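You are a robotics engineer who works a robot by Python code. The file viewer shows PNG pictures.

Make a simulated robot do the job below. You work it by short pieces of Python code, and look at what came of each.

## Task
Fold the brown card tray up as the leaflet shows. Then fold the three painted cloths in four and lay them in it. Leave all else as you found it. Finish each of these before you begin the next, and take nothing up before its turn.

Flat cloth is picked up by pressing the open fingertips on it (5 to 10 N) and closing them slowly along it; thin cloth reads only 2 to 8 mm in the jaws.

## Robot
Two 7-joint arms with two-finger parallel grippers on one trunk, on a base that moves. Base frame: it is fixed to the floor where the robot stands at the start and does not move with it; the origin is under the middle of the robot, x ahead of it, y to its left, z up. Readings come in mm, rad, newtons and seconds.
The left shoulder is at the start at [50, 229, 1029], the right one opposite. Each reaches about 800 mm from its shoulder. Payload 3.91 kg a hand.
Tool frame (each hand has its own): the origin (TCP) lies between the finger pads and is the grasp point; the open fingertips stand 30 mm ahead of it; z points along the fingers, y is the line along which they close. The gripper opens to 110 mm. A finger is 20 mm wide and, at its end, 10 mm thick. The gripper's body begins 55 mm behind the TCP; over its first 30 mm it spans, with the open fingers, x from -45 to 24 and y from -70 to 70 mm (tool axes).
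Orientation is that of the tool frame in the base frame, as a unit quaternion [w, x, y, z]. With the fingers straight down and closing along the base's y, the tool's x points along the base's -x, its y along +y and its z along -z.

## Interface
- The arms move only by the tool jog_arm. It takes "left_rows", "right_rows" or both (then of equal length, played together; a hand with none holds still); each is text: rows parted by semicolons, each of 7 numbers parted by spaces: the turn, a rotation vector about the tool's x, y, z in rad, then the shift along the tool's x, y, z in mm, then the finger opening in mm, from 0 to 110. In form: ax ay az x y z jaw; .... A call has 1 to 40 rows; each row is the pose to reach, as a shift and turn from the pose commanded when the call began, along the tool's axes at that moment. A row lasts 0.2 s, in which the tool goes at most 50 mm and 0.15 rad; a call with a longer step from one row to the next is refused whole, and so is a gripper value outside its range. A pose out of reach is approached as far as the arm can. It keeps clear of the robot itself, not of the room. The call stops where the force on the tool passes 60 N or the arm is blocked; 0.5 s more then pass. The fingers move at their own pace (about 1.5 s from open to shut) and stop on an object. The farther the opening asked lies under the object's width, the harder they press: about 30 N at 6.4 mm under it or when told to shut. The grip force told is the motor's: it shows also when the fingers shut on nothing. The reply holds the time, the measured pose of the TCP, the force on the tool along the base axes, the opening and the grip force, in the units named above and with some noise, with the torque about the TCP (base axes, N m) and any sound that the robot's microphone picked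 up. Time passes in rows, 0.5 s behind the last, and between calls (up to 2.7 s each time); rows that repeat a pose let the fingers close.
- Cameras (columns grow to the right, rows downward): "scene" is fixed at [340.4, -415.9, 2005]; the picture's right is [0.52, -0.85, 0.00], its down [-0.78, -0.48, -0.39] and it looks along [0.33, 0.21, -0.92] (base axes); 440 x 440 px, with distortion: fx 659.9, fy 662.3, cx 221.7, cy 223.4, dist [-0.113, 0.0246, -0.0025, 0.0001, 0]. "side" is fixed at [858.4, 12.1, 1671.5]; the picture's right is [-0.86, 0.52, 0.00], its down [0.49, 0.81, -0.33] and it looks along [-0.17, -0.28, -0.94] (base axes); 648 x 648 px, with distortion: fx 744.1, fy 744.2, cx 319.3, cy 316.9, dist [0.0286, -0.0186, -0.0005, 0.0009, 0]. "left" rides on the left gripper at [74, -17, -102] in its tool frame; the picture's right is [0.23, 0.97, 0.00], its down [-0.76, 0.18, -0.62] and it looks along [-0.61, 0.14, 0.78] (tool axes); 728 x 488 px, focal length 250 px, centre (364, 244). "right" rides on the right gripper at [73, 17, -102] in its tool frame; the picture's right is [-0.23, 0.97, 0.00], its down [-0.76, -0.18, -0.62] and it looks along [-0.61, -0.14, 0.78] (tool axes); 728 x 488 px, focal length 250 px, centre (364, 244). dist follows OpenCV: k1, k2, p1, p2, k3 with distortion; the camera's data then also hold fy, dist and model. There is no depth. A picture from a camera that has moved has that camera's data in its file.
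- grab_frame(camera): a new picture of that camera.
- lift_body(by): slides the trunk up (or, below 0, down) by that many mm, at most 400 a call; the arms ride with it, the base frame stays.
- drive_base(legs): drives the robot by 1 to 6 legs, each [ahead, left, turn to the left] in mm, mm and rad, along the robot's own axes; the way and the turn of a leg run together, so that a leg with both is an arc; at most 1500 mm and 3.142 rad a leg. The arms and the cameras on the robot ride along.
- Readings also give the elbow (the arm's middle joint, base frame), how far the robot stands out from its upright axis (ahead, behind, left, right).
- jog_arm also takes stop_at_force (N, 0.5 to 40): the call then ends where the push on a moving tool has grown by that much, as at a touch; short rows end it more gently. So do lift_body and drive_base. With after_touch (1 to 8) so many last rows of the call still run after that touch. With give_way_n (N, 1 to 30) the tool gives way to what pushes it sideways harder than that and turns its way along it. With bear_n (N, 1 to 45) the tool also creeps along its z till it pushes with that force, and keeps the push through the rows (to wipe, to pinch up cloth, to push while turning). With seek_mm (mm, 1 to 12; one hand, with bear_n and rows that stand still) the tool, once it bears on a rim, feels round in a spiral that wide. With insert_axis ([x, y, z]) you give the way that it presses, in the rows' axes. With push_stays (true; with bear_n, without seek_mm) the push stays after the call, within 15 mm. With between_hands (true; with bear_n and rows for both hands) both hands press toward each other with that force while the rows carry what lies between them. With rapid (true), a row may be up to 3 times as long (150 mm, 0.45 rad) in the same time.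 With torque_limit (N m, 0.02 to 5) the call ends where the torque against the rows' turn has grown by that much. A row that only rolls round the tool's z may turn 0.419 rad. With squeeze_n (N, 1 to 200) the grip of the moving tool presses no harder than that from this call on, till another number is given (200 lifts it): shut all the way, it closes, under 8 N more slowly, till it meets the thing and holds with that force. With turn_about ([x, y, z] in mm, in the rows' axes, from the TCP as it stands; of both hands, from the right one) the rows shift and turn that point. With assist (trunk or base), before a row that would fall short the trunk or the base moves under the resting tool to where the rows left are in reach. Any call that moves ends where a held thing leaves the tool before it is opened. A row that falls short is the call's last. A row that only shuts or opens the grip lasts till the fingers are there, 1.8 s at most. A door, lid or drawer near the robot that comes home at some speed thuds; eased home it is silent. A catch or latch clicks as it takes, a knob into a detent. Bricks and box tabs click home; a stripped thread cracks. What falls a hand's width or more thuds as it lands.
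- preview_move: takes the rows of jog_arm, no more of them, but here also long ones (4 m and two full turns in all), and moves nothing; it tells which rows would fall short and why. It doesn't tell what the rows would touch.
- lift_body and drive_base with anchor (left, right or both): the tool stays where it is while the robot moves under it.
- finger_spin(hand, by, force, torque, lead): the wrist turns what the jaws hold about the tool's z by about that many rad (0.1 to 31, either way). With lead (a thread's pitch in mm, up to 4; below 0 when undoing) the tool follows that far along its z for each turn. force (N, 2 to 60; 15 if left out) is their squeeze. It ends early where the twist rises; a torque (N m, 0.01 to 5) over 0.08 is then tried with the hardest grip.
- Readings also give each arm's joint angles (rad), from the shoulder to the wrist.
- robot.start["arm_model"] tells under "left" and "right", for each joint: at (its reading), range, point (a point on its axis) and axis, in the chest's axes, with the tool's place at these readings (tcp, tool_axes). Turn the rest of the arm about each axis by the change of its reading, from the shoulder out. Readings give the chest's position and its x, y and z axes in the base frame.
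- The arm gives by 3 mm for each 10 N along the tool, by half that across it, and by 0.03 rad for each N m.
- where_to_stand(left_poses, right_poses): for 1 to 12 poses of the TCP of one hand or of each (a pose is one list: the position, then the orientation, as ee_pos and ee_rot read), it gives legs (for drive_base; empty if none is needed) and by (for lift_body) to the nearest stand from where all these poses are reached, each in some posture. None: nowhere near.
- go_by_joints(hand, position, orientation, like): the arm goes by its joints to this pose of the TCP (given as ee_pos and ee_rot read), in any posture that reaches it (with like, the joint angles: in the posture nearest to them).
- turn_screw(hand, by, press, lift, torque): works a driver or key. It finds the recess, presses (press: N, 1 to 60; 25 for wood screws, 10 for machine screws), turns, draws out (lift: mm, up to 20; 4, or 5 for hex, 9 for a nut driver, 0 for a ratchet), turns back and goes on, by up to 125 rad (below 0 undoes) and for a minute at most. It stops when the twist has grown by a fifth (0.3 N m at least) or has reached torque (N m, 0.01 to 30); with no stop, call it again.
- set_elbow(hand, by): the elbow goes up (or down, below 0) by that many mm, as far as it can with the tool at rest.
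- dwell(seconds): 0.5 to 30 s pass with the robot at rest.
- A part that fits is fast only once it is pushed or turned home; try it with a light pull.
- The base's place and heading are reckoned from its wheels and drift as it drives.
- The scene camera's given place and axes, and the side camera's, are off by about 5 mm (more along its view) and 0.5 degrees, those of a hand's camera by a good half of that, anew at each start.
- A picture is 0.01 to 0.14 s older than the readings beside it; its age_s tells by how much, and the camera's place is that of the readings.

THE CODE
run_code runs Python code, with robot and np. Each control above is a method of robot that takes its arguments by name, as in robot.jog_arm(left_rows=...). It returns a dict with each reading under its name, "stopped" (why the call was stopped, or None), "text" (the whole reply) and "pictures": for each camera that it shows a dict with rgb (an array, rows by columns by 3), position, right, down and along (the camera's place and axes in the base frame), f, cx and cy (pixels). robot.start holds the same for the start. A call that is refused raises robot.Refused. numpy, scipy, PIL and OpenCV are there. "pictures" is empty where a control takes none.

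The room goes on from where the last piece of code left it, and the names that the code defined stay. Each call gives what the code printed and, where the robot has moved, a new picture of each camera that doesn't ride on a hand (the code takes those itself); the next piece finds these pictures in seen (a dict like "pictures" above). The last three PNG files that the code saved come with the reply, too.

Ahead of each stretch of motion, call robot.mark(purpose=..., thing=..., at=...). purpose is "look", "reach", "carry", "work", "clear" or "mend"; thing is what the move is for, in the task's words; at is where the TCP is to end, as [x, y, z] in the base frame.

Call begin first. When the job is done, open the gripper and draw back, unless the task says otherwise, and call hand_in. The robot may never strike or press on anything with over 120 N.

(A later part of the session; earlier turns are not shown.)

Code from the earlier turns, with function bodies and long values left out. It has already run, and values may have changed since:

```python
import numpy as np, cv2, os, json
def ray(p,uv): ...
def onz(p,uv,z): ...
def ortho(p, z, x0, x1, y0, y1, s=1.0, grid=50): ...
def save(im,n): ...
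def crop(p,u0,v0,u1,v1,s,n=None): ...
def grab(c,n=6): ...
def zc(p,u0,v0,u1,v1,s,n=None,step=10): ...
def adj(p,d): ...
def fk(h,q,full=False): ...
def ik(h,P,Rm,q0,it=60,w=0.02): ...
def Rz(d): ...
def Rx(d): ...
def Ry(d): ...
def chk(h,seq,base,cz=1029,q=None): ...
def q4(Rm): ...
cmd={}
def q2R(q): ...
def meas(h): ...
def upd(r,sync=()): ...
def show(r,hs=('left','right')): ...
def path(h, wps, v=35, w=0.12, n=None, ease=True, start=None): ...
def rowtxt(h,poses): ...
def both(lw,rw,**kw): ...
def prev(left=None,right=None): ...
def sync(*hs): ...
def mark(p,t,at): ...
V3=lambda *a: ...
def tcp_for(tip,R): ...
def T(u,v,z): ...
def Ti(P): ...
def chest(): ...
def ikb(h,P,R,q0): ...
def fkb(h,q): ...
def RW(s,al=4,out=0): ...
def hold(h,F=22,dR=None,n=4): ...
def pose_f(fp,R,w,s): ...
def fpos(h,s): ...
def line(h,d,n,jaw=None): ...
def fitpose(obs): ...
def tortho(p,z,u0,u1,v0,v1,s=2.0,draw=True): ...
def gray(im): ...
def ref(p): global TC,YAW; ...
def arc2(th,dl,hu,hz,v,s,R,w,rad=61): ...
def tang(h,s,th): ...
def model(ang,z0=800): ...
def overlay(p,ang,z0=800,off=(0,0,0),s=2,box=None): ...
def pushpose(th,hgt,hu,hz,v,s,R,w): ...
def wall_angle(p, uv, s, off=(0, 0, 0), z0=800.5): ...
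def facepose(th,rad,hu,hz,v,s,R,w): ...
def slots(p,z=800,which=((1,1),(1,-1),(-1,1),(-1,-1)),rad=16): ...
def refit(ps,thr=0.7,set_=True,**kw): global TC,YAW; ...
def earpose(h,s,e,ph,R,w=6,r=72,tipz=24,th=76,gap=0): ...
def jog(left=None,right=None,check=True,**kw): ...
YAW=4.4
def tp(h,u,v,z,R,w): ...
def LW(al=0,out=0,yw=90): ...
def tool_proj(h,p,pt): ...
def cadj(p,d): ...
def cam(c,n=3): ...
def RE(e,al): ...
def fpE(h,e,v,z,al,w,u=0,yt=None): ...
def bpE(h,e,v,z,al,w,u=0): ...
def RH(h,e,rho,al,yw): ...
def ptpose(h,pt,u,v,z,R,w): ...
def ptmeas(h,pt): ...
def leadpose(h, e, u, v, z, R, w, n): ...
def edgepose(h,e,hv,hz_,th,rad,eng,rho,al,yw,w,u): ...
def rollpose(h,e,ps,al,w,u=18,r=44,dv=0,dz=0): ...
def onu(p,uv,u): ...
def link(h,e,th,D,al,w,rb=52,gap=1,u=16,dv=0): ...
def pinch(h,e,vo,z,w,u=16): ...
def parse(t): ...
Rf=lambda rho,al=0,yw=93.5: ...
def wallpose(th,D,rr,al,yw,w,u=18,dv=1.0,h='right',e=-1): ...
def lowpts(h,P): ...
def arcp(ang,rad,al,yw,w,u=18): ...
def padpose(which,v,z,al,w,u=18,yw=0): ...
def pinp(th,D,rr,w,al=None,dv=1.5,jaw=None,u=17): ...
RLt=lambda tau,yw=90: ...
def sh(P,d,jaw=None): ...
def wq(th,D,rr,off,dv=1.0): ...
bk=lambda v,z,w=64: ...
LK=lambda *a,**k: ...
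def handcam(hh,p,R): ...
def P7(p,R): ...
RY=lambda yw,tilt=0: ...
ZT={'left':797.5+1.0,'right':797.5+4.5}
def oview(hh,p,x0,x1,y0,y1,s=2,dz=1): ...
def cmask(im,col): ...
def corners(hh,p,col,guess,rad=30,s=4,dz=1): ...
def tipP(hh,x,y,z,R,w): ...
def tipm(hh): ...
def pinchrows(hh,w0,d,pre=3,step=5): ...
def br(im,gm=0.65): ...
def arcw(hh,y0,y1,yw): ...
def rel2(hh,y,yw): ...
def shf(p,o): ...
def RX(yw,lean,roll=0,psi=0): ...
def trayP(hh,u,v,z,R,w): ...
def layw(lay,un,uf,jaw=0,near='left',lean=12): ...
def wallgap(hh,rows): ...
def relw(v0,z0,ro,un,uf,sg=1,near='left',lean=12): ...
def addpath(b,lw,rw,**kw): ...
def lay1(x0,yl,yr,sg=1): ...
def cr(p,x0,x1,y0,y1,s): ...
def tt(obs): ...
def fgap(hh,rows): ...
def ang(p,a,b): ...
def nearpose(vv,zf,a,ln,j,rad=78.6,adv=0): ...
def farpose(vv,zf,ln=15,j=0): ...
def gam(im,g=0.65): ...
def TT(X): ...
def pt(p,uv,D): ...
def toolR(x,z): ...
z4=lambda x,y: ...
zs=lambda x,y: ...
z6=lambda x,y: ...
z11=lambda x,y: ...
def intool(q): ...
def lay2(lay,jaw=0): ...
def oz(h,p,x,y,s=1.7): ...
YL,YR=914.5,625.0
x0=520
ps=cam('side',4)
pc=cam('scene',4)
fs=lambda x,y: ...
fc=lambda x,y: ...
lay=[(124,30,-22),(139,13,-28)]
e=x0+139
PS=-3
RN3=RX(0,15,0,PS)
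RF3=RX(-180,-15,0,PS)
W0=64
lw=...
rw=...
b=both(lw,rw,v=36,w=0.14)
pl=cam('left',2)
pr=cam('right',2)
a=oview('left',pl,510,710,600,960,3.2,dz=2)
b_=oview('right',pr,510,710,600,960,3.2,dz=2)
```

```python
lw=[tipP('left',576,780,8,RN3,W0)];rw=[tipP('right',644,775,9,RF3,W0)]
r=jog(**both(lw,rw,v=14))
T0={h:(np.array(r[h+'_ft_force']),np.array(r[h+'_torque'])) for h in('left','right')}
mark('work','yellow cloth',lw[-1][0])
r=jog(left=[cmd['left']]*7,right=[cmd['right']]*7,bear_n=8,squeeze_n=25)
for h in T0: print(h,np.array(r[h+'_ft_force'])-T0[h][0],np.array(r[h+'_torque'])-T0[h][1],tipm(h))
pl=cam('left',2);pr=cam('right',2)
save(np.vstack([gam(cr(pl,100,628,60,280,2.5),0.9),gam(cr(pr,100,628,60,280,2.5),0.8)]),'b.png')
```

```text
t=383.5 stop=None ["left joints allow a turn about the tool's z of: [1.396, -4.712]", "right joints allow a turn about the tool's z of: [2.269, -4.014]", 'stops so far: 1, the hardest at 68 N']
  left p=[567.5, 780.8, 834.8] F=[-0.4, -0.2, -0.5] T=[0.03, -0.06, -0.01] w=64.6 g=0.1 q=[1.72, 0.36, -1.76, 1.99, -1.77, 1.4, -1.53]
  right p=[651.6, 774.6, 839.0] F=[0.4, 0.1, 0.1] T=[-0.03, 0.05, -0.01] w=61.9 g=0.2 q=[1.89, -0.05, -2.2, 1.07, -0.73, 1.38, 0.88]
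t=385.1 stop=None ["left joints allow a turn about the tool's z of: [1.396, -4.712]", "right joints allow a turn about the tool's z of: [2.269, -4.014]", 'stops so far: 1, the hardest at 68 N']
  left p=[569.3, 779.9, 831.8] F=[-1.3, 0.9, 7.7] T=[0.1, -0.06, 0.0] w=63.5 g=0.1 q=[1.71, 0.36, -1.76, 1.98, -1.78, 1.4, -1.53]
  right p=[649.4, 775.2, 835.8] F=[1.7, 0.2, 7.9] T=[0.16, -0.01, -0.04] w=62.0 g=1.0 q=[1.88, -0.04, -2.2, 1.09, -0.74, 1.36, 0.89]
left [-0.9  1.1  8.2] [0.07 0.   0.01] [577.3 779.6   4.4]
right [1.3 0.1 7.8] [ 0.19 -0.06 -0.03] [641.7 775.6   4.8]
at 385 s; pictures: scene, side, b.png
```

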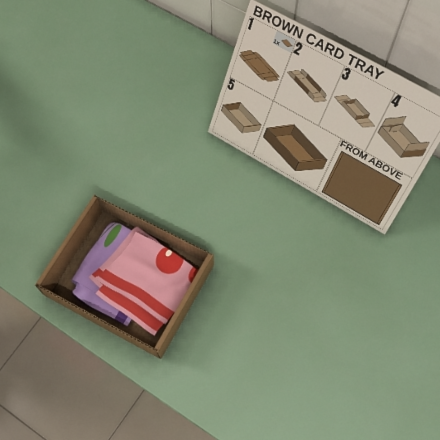

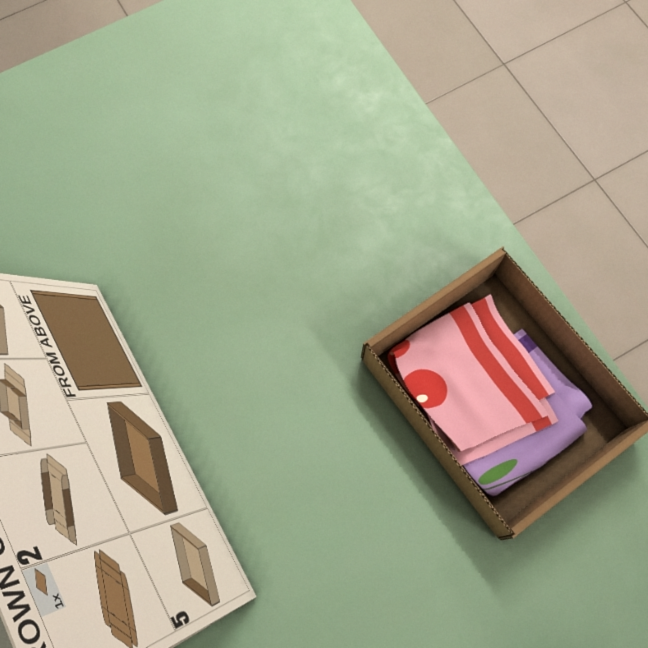

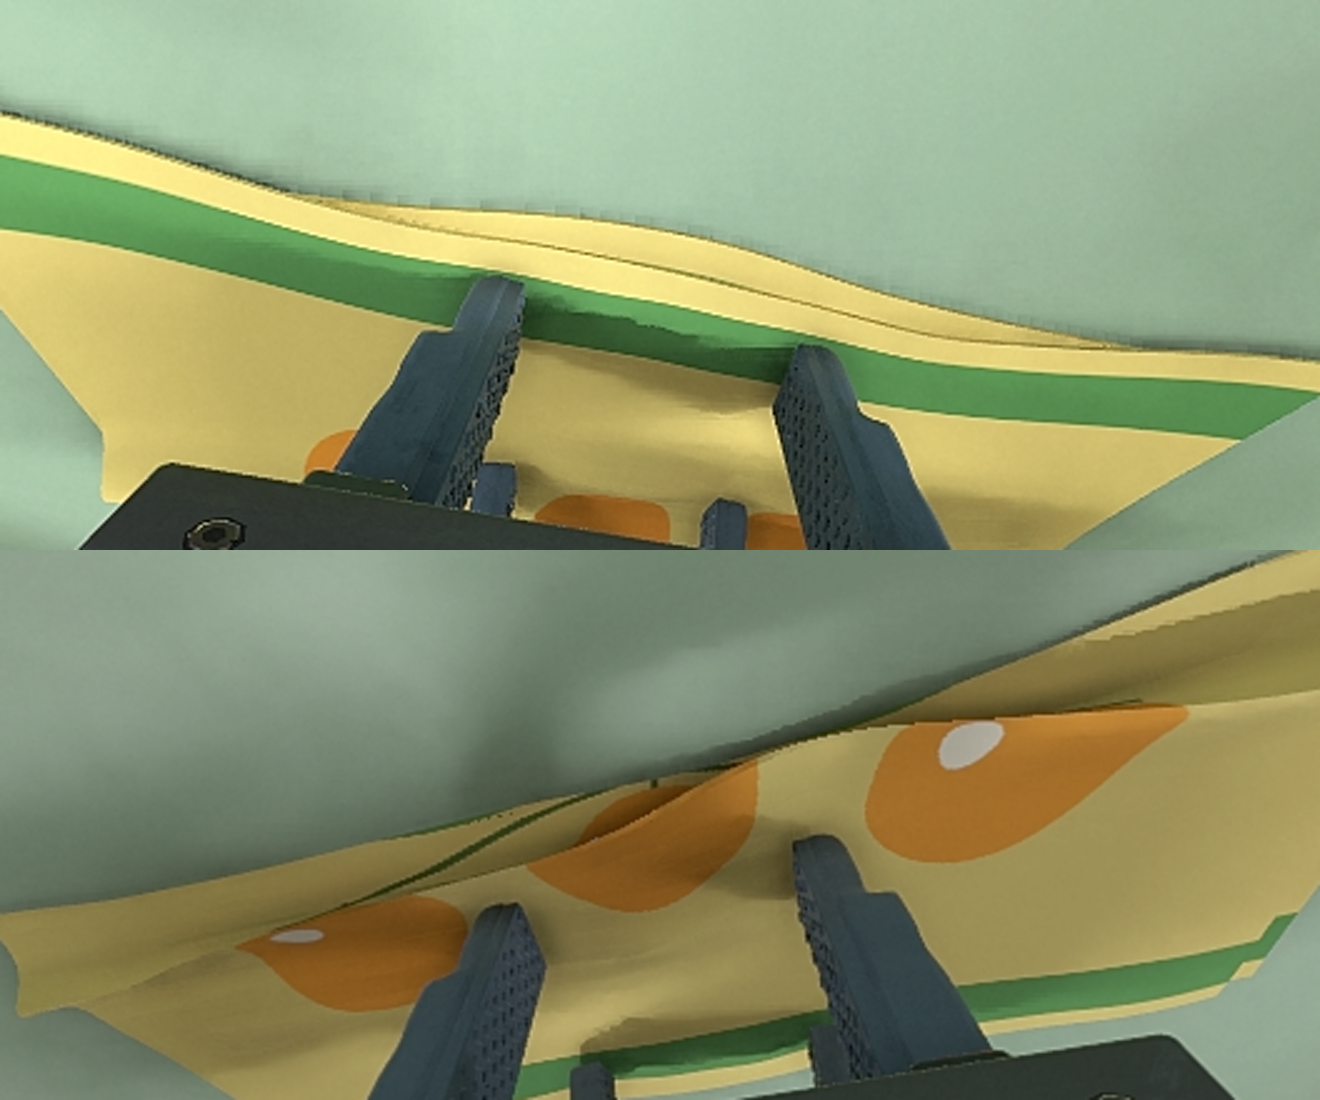

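```python
L=pinchrows('left',W0,[0,0,0],pre=1,step=5);Rw=[(p,Rx(0.35)@R,w) for p,R,w in pinchrows('right',W0,[0,0,0],pre=1,step=5)]
r=jog(left=L,right=Rw,bear_n=8,squeeze_n=25)
pl=cam('left',2);pr=cam('right',2)
save(np.vstack([gam(cr(pl,100,628,60,280,2.5),0.9),gam(cr(pr,100,628,60,280,2.5),0.8)]),'b.png')
save(gam(cr(pl,310,430,120,240,8),0.9),'l.png')
a=oview('left',pl,510,710,600,960,3.2,dz=2);b_=oview('right',pr,510,710,600,960,3.2,dz=2)
save(np.vstack([a,b_]),'a.png')
```

```text
t=390.6 stop=None ["left joints allow a turn about the tool's z of: [1.396, -4.712]", "right joints allow a turn about the tool's z of: [2.269, -4.014]", 'stops so far: 1, the hardest at 68 N']
  left p=[570.2, 780.2, 831.8] F=[-0.4, 0.8, 8.0] T=[0.06, -0.09, -0.01] w=12.1 g=22.8 q=[1.7, 0.36, -1.76, 1.98, -1.78, 1.39, -1.54]
  right p=[648.8, 775.4, 836.0] F=[-0.9, 0.8, 10.4] T=[-0.03, 0.03, -0.01] w=3.8 g=29.6 q=[1.88, -0.04, -2.19, 1.09, -0.74, 1.36, 0.88]
at 391 s; pictures: scene, side, b.png, l.png, a.png
```

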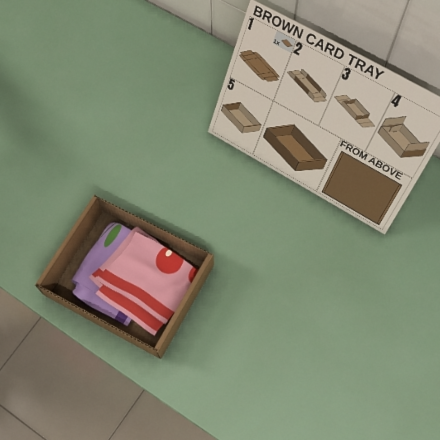

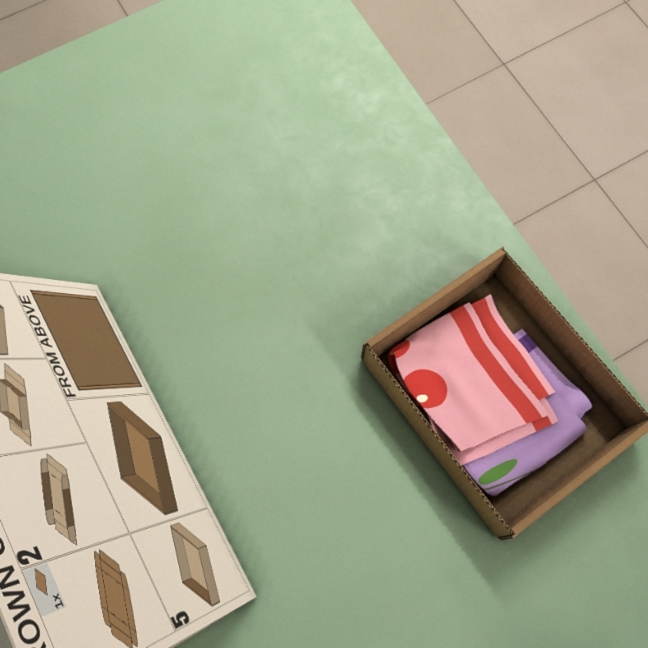

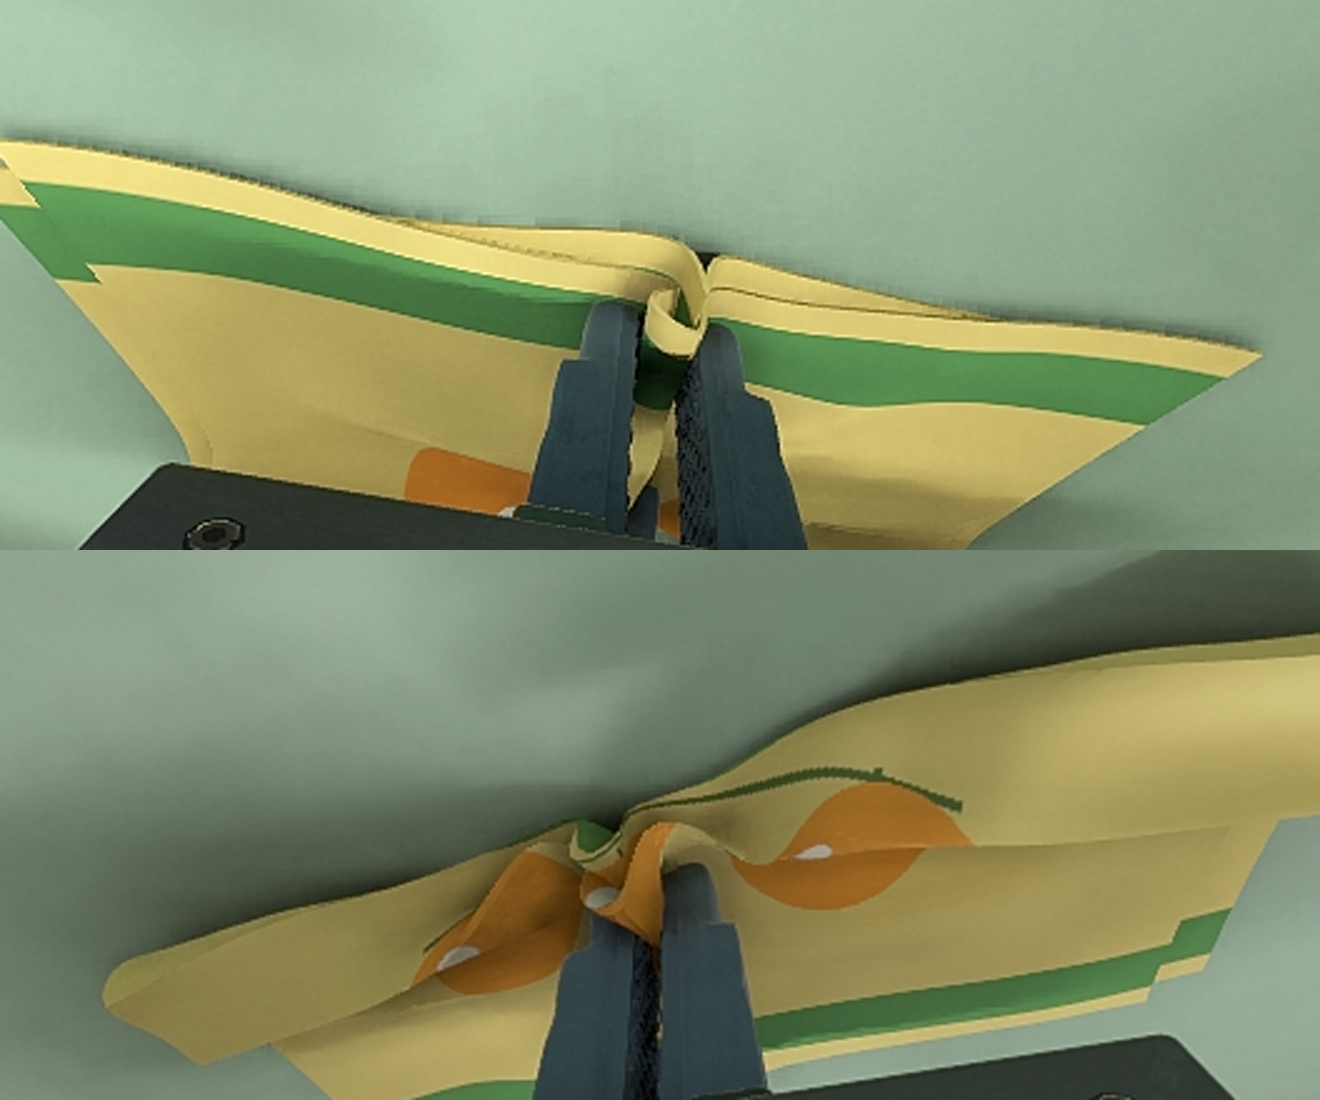

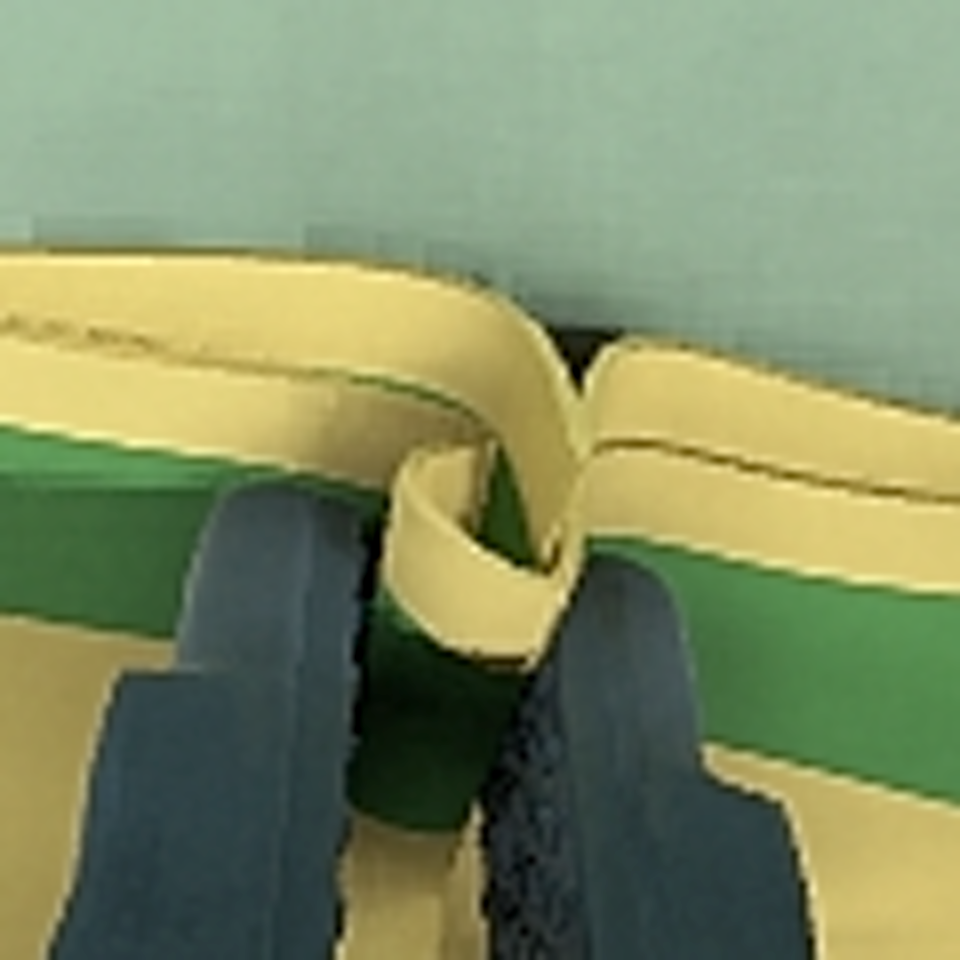

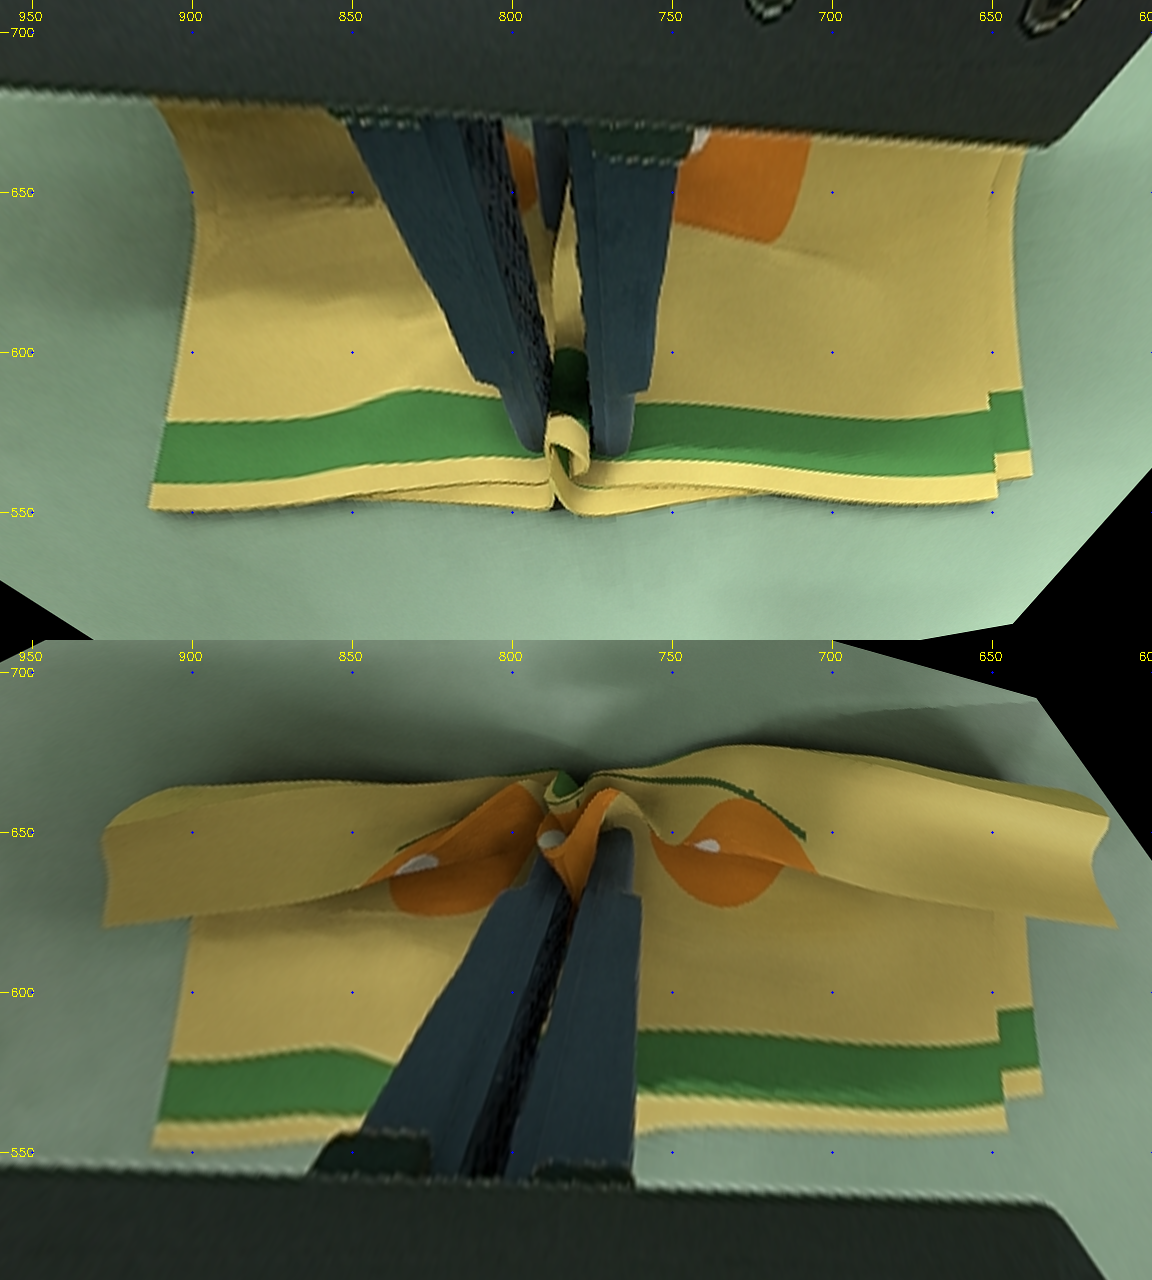

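```python
sync('left','right')
lw=[tipP('left',577.5,780,32,RN3,0)];rw=[tipP('right',641.5,775.5,32,RF3,0)]
mark('work','yellow cloth',tipP('left',577,780,240,RN3,0)[0])
r=jog(**both(lw,rw,v=10),squeeze_n=200)
pl=cam('left',2);pr=cam('right',2)
save(np.vstack([gam(cr(pl,100,628,60,280,2.5),0.9),gam(cr(pr,100,628,60,280,2.5),0.8)]),'b.png')
save(gam(cr(pl,310,430,120,240,8),0.9),'l.png')
```

```text
! left off by [-0.4  0.3 -4.5]
  ! right off by [ 0.  -1.  -4.5]
t=391.9 stop=None ["left joints allow a turn about the tool's z of: [1.396, -4.712]", "right joints allow a turn about the tool's z of: [2.269, -4.014]", 'stops so far: 1, the hardest at 68 N']
  left p=[569.3, 780.7, 855.0] F=[-0.6, -0.1, -0.7] T=[0.02, -0.08, -0.02] w=11.8 g=22.9 q=[1.74, 0.36, -1.72, 1.98, -1.71, 1.43, -1.55]
  right p=[649.3, 774.1, 858.5] F=[0.4, 0.1, -0.2] T=[-0.02, 0.05, -0.02] w=3.1 g=29.9 q=[1.92, -0.03, -2.17, 1.09, -0.73, 1.4, 0.89]
at 392 s; pictures: scene, side, b.png, l.png
```

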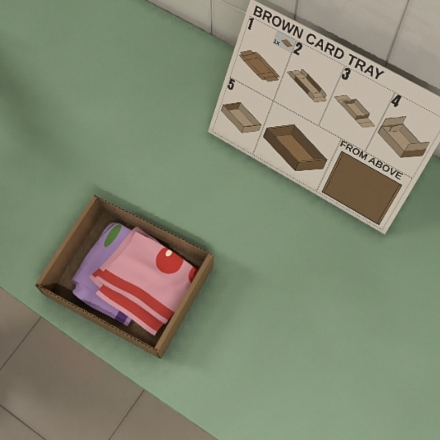

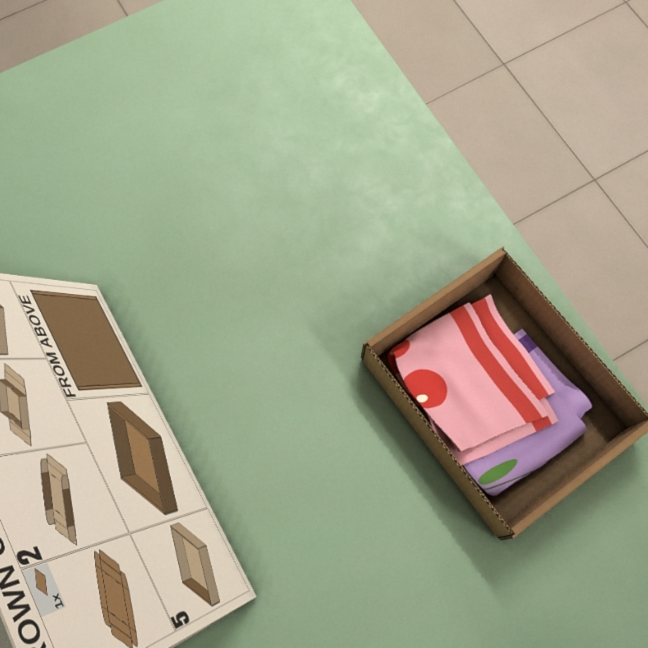

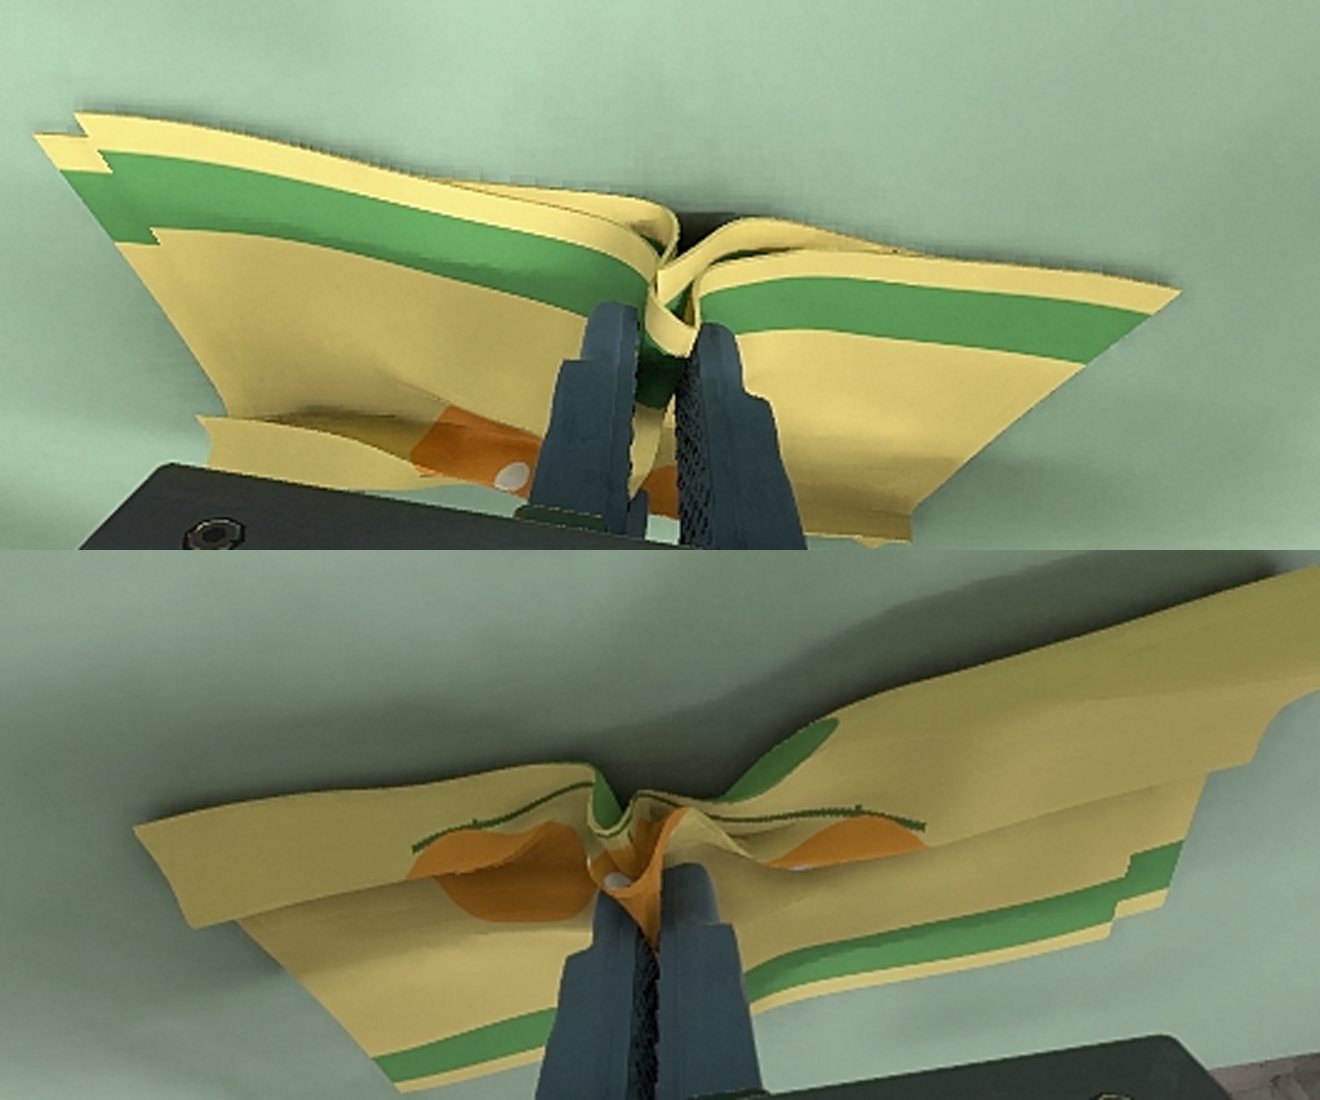

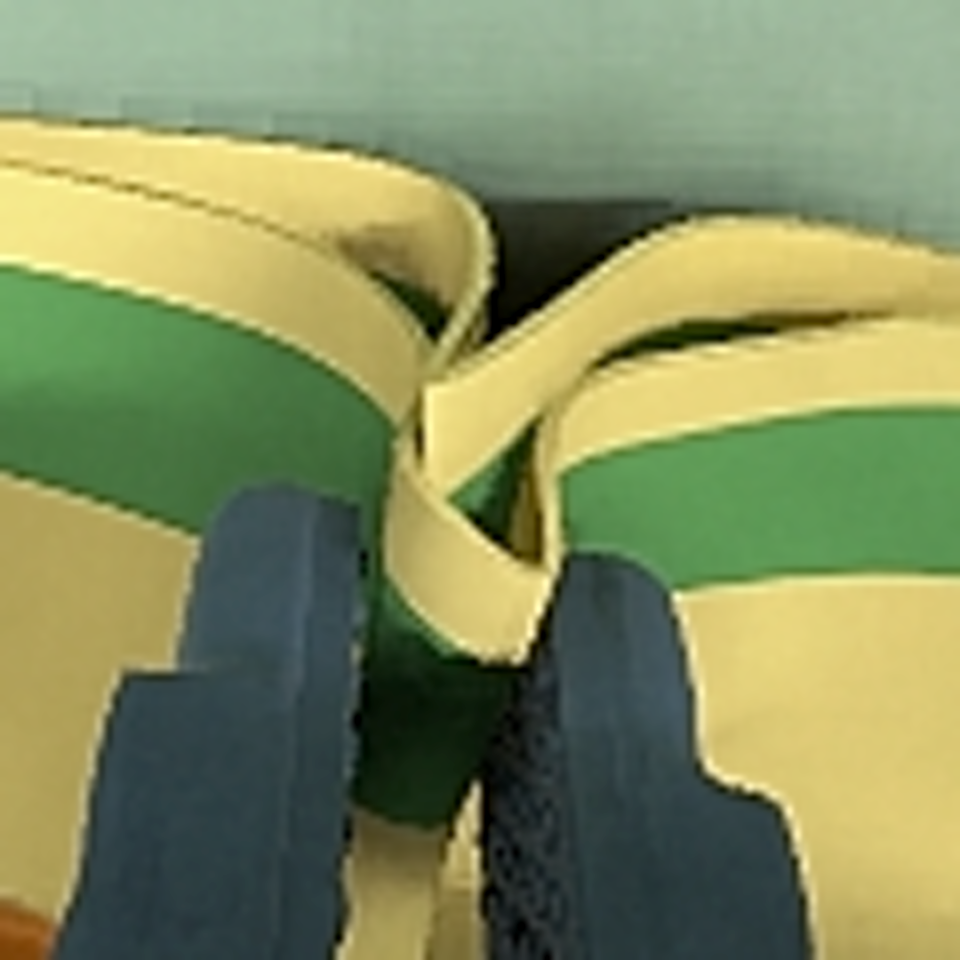

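```python
sync('left','right')
z8=lambda x,y:(x/8+310,y/8+120)
for nm,xy in dict(Bhem_l=(200,128),Bhem_l2=(380,160),Bhem_r=(760,215),Bhem_r2=(900,235),Ahem_l=(100,180),Ahem_r=(850,320)).items(): print(nm,np.round(onz(pl,z8(*xy),ZT['left']+2),1))
def onx(p,uv,x): c,d=ray(p,uv);X=c+d*(x-c[0])/d[0];return np.round(X-[0,0,ZT['left']],1)
for nm,xy,xs in(('Bcrease',(425,385),(545,548,551)),('Bcrease2',(428,465),(553,556,559)),('A L',(400,470),(554,557,560)),('A H',(545,570),(554,557,560)),('tip edge',(360,500),(567.5,))):
    print(nm,[onx(pl,z8(*xy),x).tolist() for x in xs])
print(tipm('left'),tipm('right'),np.round(pl['position'],1))
```

```text
Bhem_l [555.5 759.4 800.5]
Bhem_l2 [555.3 772.5 800.5]
Bhem_r [553.9 800.6 800.5]
Bhem_r2 [553.4 811.1 800.5]
Ahem_l [561.  752.5 800.5]
Ahem_r [561.  809.9 800.5]
Bcrease [[545.0, 776.1, 41.1], [548.0, 776.4, 37.0], [551.0, 776.7, 32.9]]
Bcrease2 [[553.0, 777.5, 37.9], [556.0, 777.8, 34.1], [559.0, 778.2, 30.3]]
A L [[554.0, 775.9, 37.6], [557.0, 776.2, 33.8], [560.0, 776.4, 30.1]]
A H [[554.0, 785.1, 44.5], [557.0, 785.8, 41.0], [560.0, 786.4, 37.5]]
tip edge [[567.5, 774.5, 24.7]]
[576.9 780.4  27.5] [641.5 774.6  27.5] [474.8 769.1 935.4]
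at 392 s; pictures: none, as the robot has not moved
```

```python
RN4=RX(0,27,0,PS)
wps=[tipP('left',575,780,27,RX(0,16,0,PS),24),tipP('left',563,779.5,22,RX(0,23,0,PS),36),tipP('left',554.5,779,15.5,RN4,36)]
mark('mend','yellow cloth',wps[-1][0])
r=jog(left=path('left',wps,v=10))
pl=cam('left',2)
save(gam(cr(pl,270,470,90,260,6),0.9),'l.png')
```

```text
t=393.8 stop=None ["left joints allow a turn about the tool's z of: [1.92, -4.538]", 'stops so far: 1, the hardest at 68 N']
  left p=[541.1, 779.7, 840.2] F=[-0.4, 0.0, -0.7] T=[0.0, -0.07, 0.0] w=35.6 g=0.0 q=[1.75, 0.34, -1.8, 2.19, -2.0, 1.45, -1.27]
at 394 s; pictures: scene, side, l.png
```

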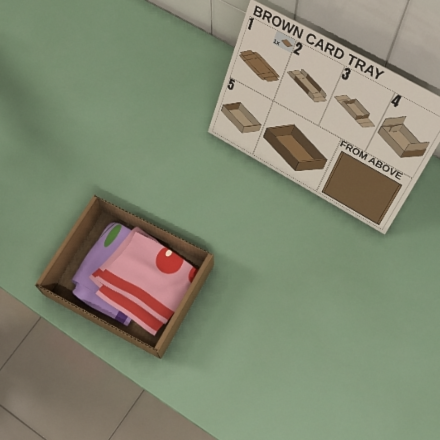

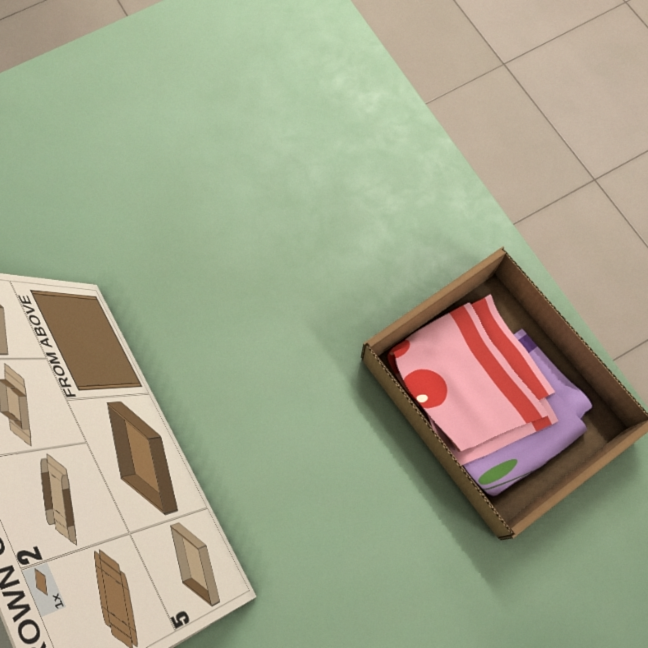

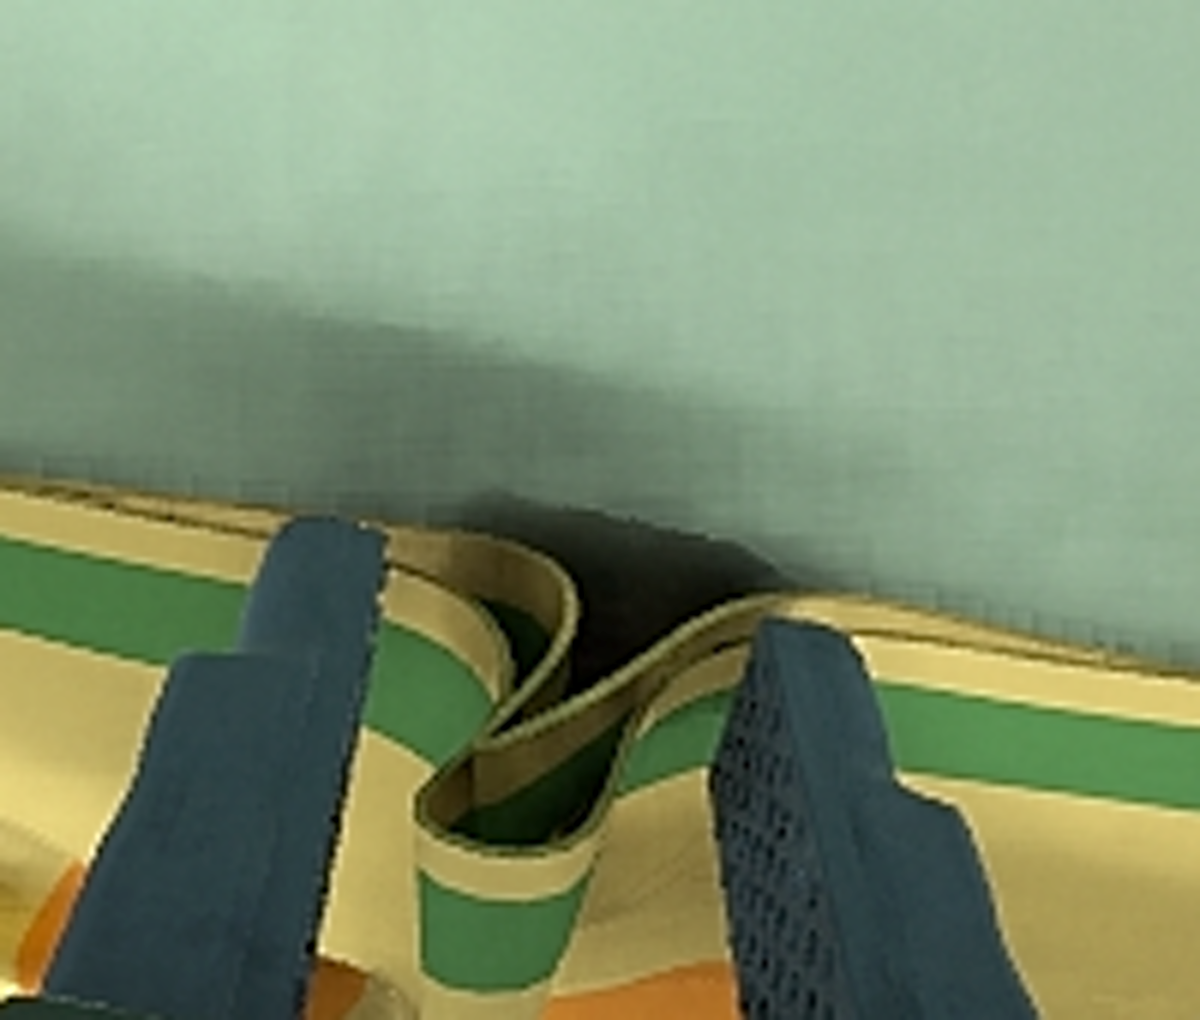

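```python
z6=lambda x,y:(x/6+270,y/6+90);p,R=meas('left')
def it(X): return np.round(R.T@(X+[0,0,ZT['left']]-p),1).tolist()
for nm,xy,xs in(('Bcrease',(475,745),(547,550,553)),('Bcrease margin end',(474,805),(555,558,561)),('A top',(500,850),(555,558,561)),('A top s0',(500,900),(563,566,569)),('A top s1',(490,990),(582,585,588)),('B neck',(575,610),(550,553))):
    print(nm,[(onx(pl,z6(*xy),x).tolist(),it(onx(pl,z6(*xy),x))) for x in xs])
for nm,xy in dict(Bl=(100,488),Br=(900,600),Al=(100,500),Ar=(900,635)).items(): print(nm,np.round(onz(pl,z6(*xy),ZT['left']+2),1))
```

```text
Bcrease [([547.0, 772.3, 30.3], [-0.4, -7.0, 13.0]), ([550.0, 772.4, 28.5], [-2.2, -6.8, 16.0]), ([553.0, 772.5, 26.7], [-4.1, -6.5, 19.0])]
Bcrease margin end [([555.0, 773.2, 31.9], [-8.2, -5.7, 15.2]), ([558.0, 773.3, 30.3], [-10.1, -5.4, 18.0]), ([561.0, 773.4, 28.6], [-12.0, -5.2, 20.9])]
A top [([555.0, 776.2, 36.2], [-10.0, -2.7, 11.3]), ([558.0, 776.4, 34.6], [-11.9, -2.4, 14.1]), ([561.0, 776.5, 33.1], [-13.9, -2.1, 16.8])]
A top s0 [([563.0, 777.3, 37.4], [-17.6, -1.2, 13.8]), ([566.0, 777.4, 36.0], [-19.7, -0.9, 16.5]), ([569.0, 777.6, 34.6], [-21.7, -0.6, 19.1])]
A top s1 [([582.0, 778.6, 39.2], [-35.3, 1.1, 20.8]), ([585.0, 778.7, 38.0], [-37.4, 1.4, 23.3]), ([588.0, 778.9, 36.8], [-39.5, 1.8, 25.7])]
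B neck [([550.0, 780.0, 11.7], [5.8, 0.9, 30.7]), ([553.0, 780.2, 9.5], [4.1, 1.3, 34.1])]
Bl [557.2 731.5 800.5]
Br [551.8 813.1 800.5]
Al [559.1 731.3 800.5]
Ar [557.4 815.1 800.5]
at 394 s; pictures: none, as the robot has not moved
```

```python
p0,R0_,_=cmd['left']
r=jog(left=[(p0+[0,-0.5,1],R0_,24),(p0+[0,-1,2],R0_,12),(p0+[0,-1,2],R0_,0),(p0+[0,-1,2],R0_,0)],squeeze_n=200)
pl=cam('left',2)
save(gam(cr(pl,270,470,90,260,6),0.9),'l.png')
```

```text
t=399.5 stop=None ["left joints allow a turn about the tool's z of: [1.92, -4.538]", 'stops so far: 1, the hardest at 68 N']
  left p=[541.4, 778.9, 842.4] F=[-0.2, -0.1, -0.5] T=[0.01, -0.08, -0.01] w=4.2 g=10.4 q=[1.75, 0.33, -1.8, 2.18, -1.99, 1.46, -1.27]
at 400 s; pictures: scene, side, l.png
```

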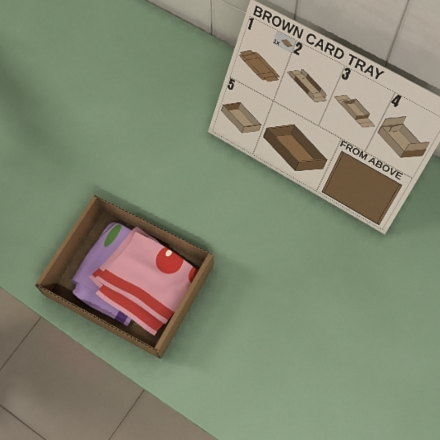

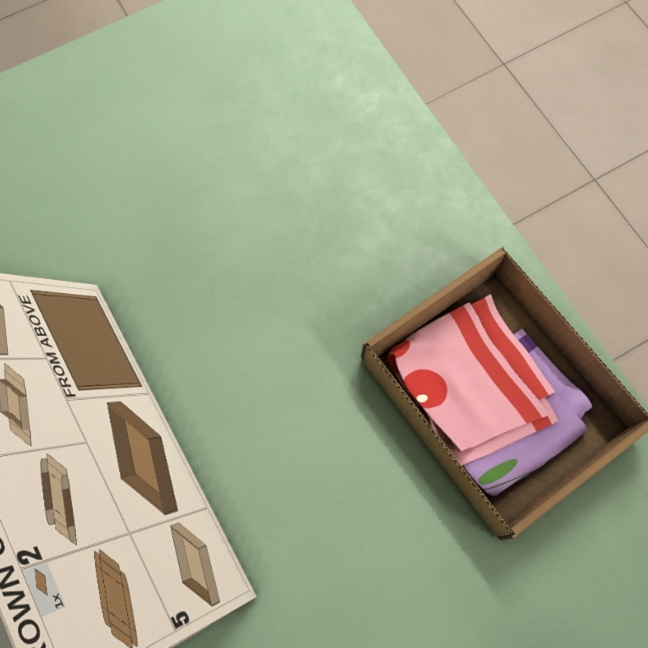

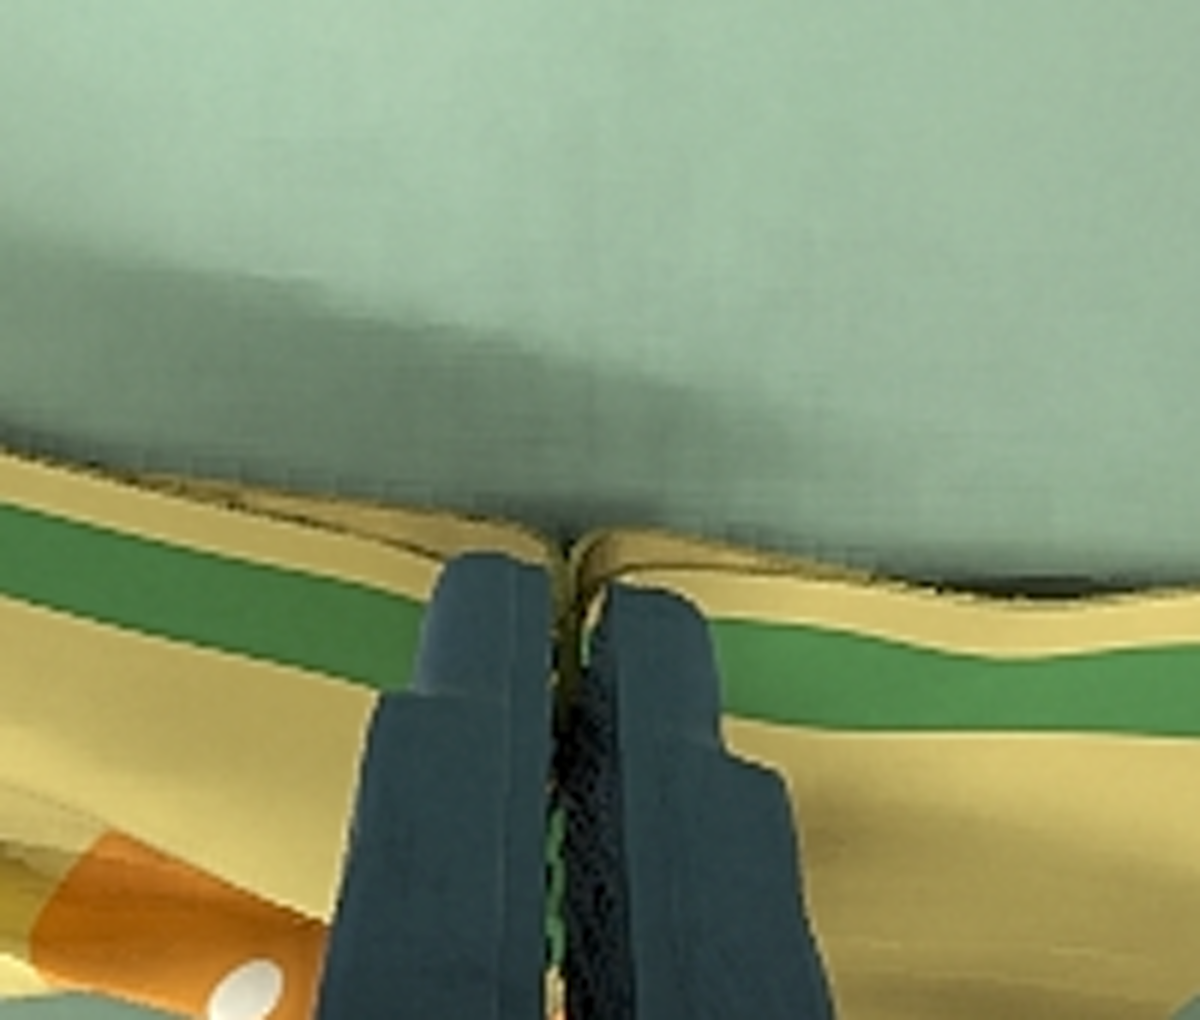

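```python
def ypose(x,y,z,psi,ln=27):
    o=Rz(psi)@V3(-86.8,0,-10)
    return tipP('left',x+o[0],y+o[1],z+o[2],RX(0,ln,0,psi),0),tipP('right',x,y,z,RX(-180,-15,0,psi),0)
W=[ypose(641,774,70,-3),ypose(638,770,150,-1),ypose(626,742,235,YAW-0.5)]
b=both([w[0] for w in W],[w[1] for w in W],v=24)
mark('work','yellow cloth',W[-1][0][0])
r=jog(**b)
```

```text
t=402.1 stop=None ["left joints allow a turn about the tool's z of: [1.571, -4.712]", "right joints allow a turn about the tool's z of: [2.443, -3.84]", 'stops so far: 1, the hardest at 68 N']
  left p=[525.9, 734.9, 1050.4] F=[0.3, -0.2, -0.4] T=[0.03, -0.13, -0.01] w=4.2 g=10.6 q=[2.12, 0.19, -1.43, 1.88, -1.45, 1.73, -1.36]
  right p=[633.4, 744.1, 1066.3] F=[-0.4, -0.2, -0.5] T=[0.01, 0.06, -0.03] w=3.1 g=30.3 q=[2.22, 0.01, -2.03, 0.95, -0.62, 1.84, 0.77]
at 402 s; pictures: scene, side
```

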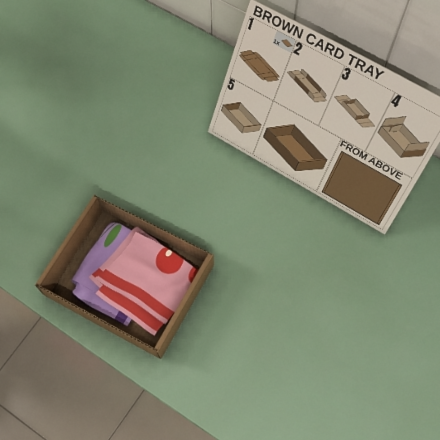

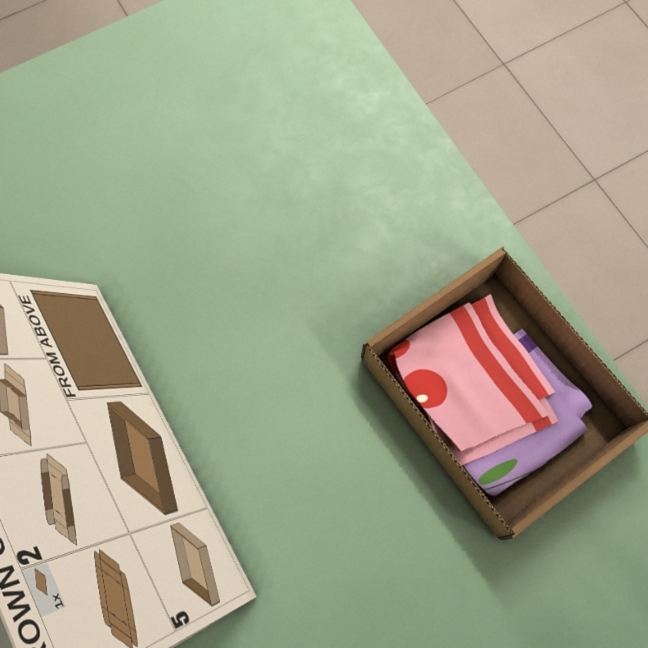

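```python
for i in range(2): pr=cam('right',2)
pl=cam('left',1);pr=cam('right',1)
save(gam(cr(pl,240,500,30,280,4),0.9),'l.png');save(gam(cr(pr,220,500,0,260,4),0.8),'r.png')
```

```text
at 404 s; pictures: l.png, r.png
```

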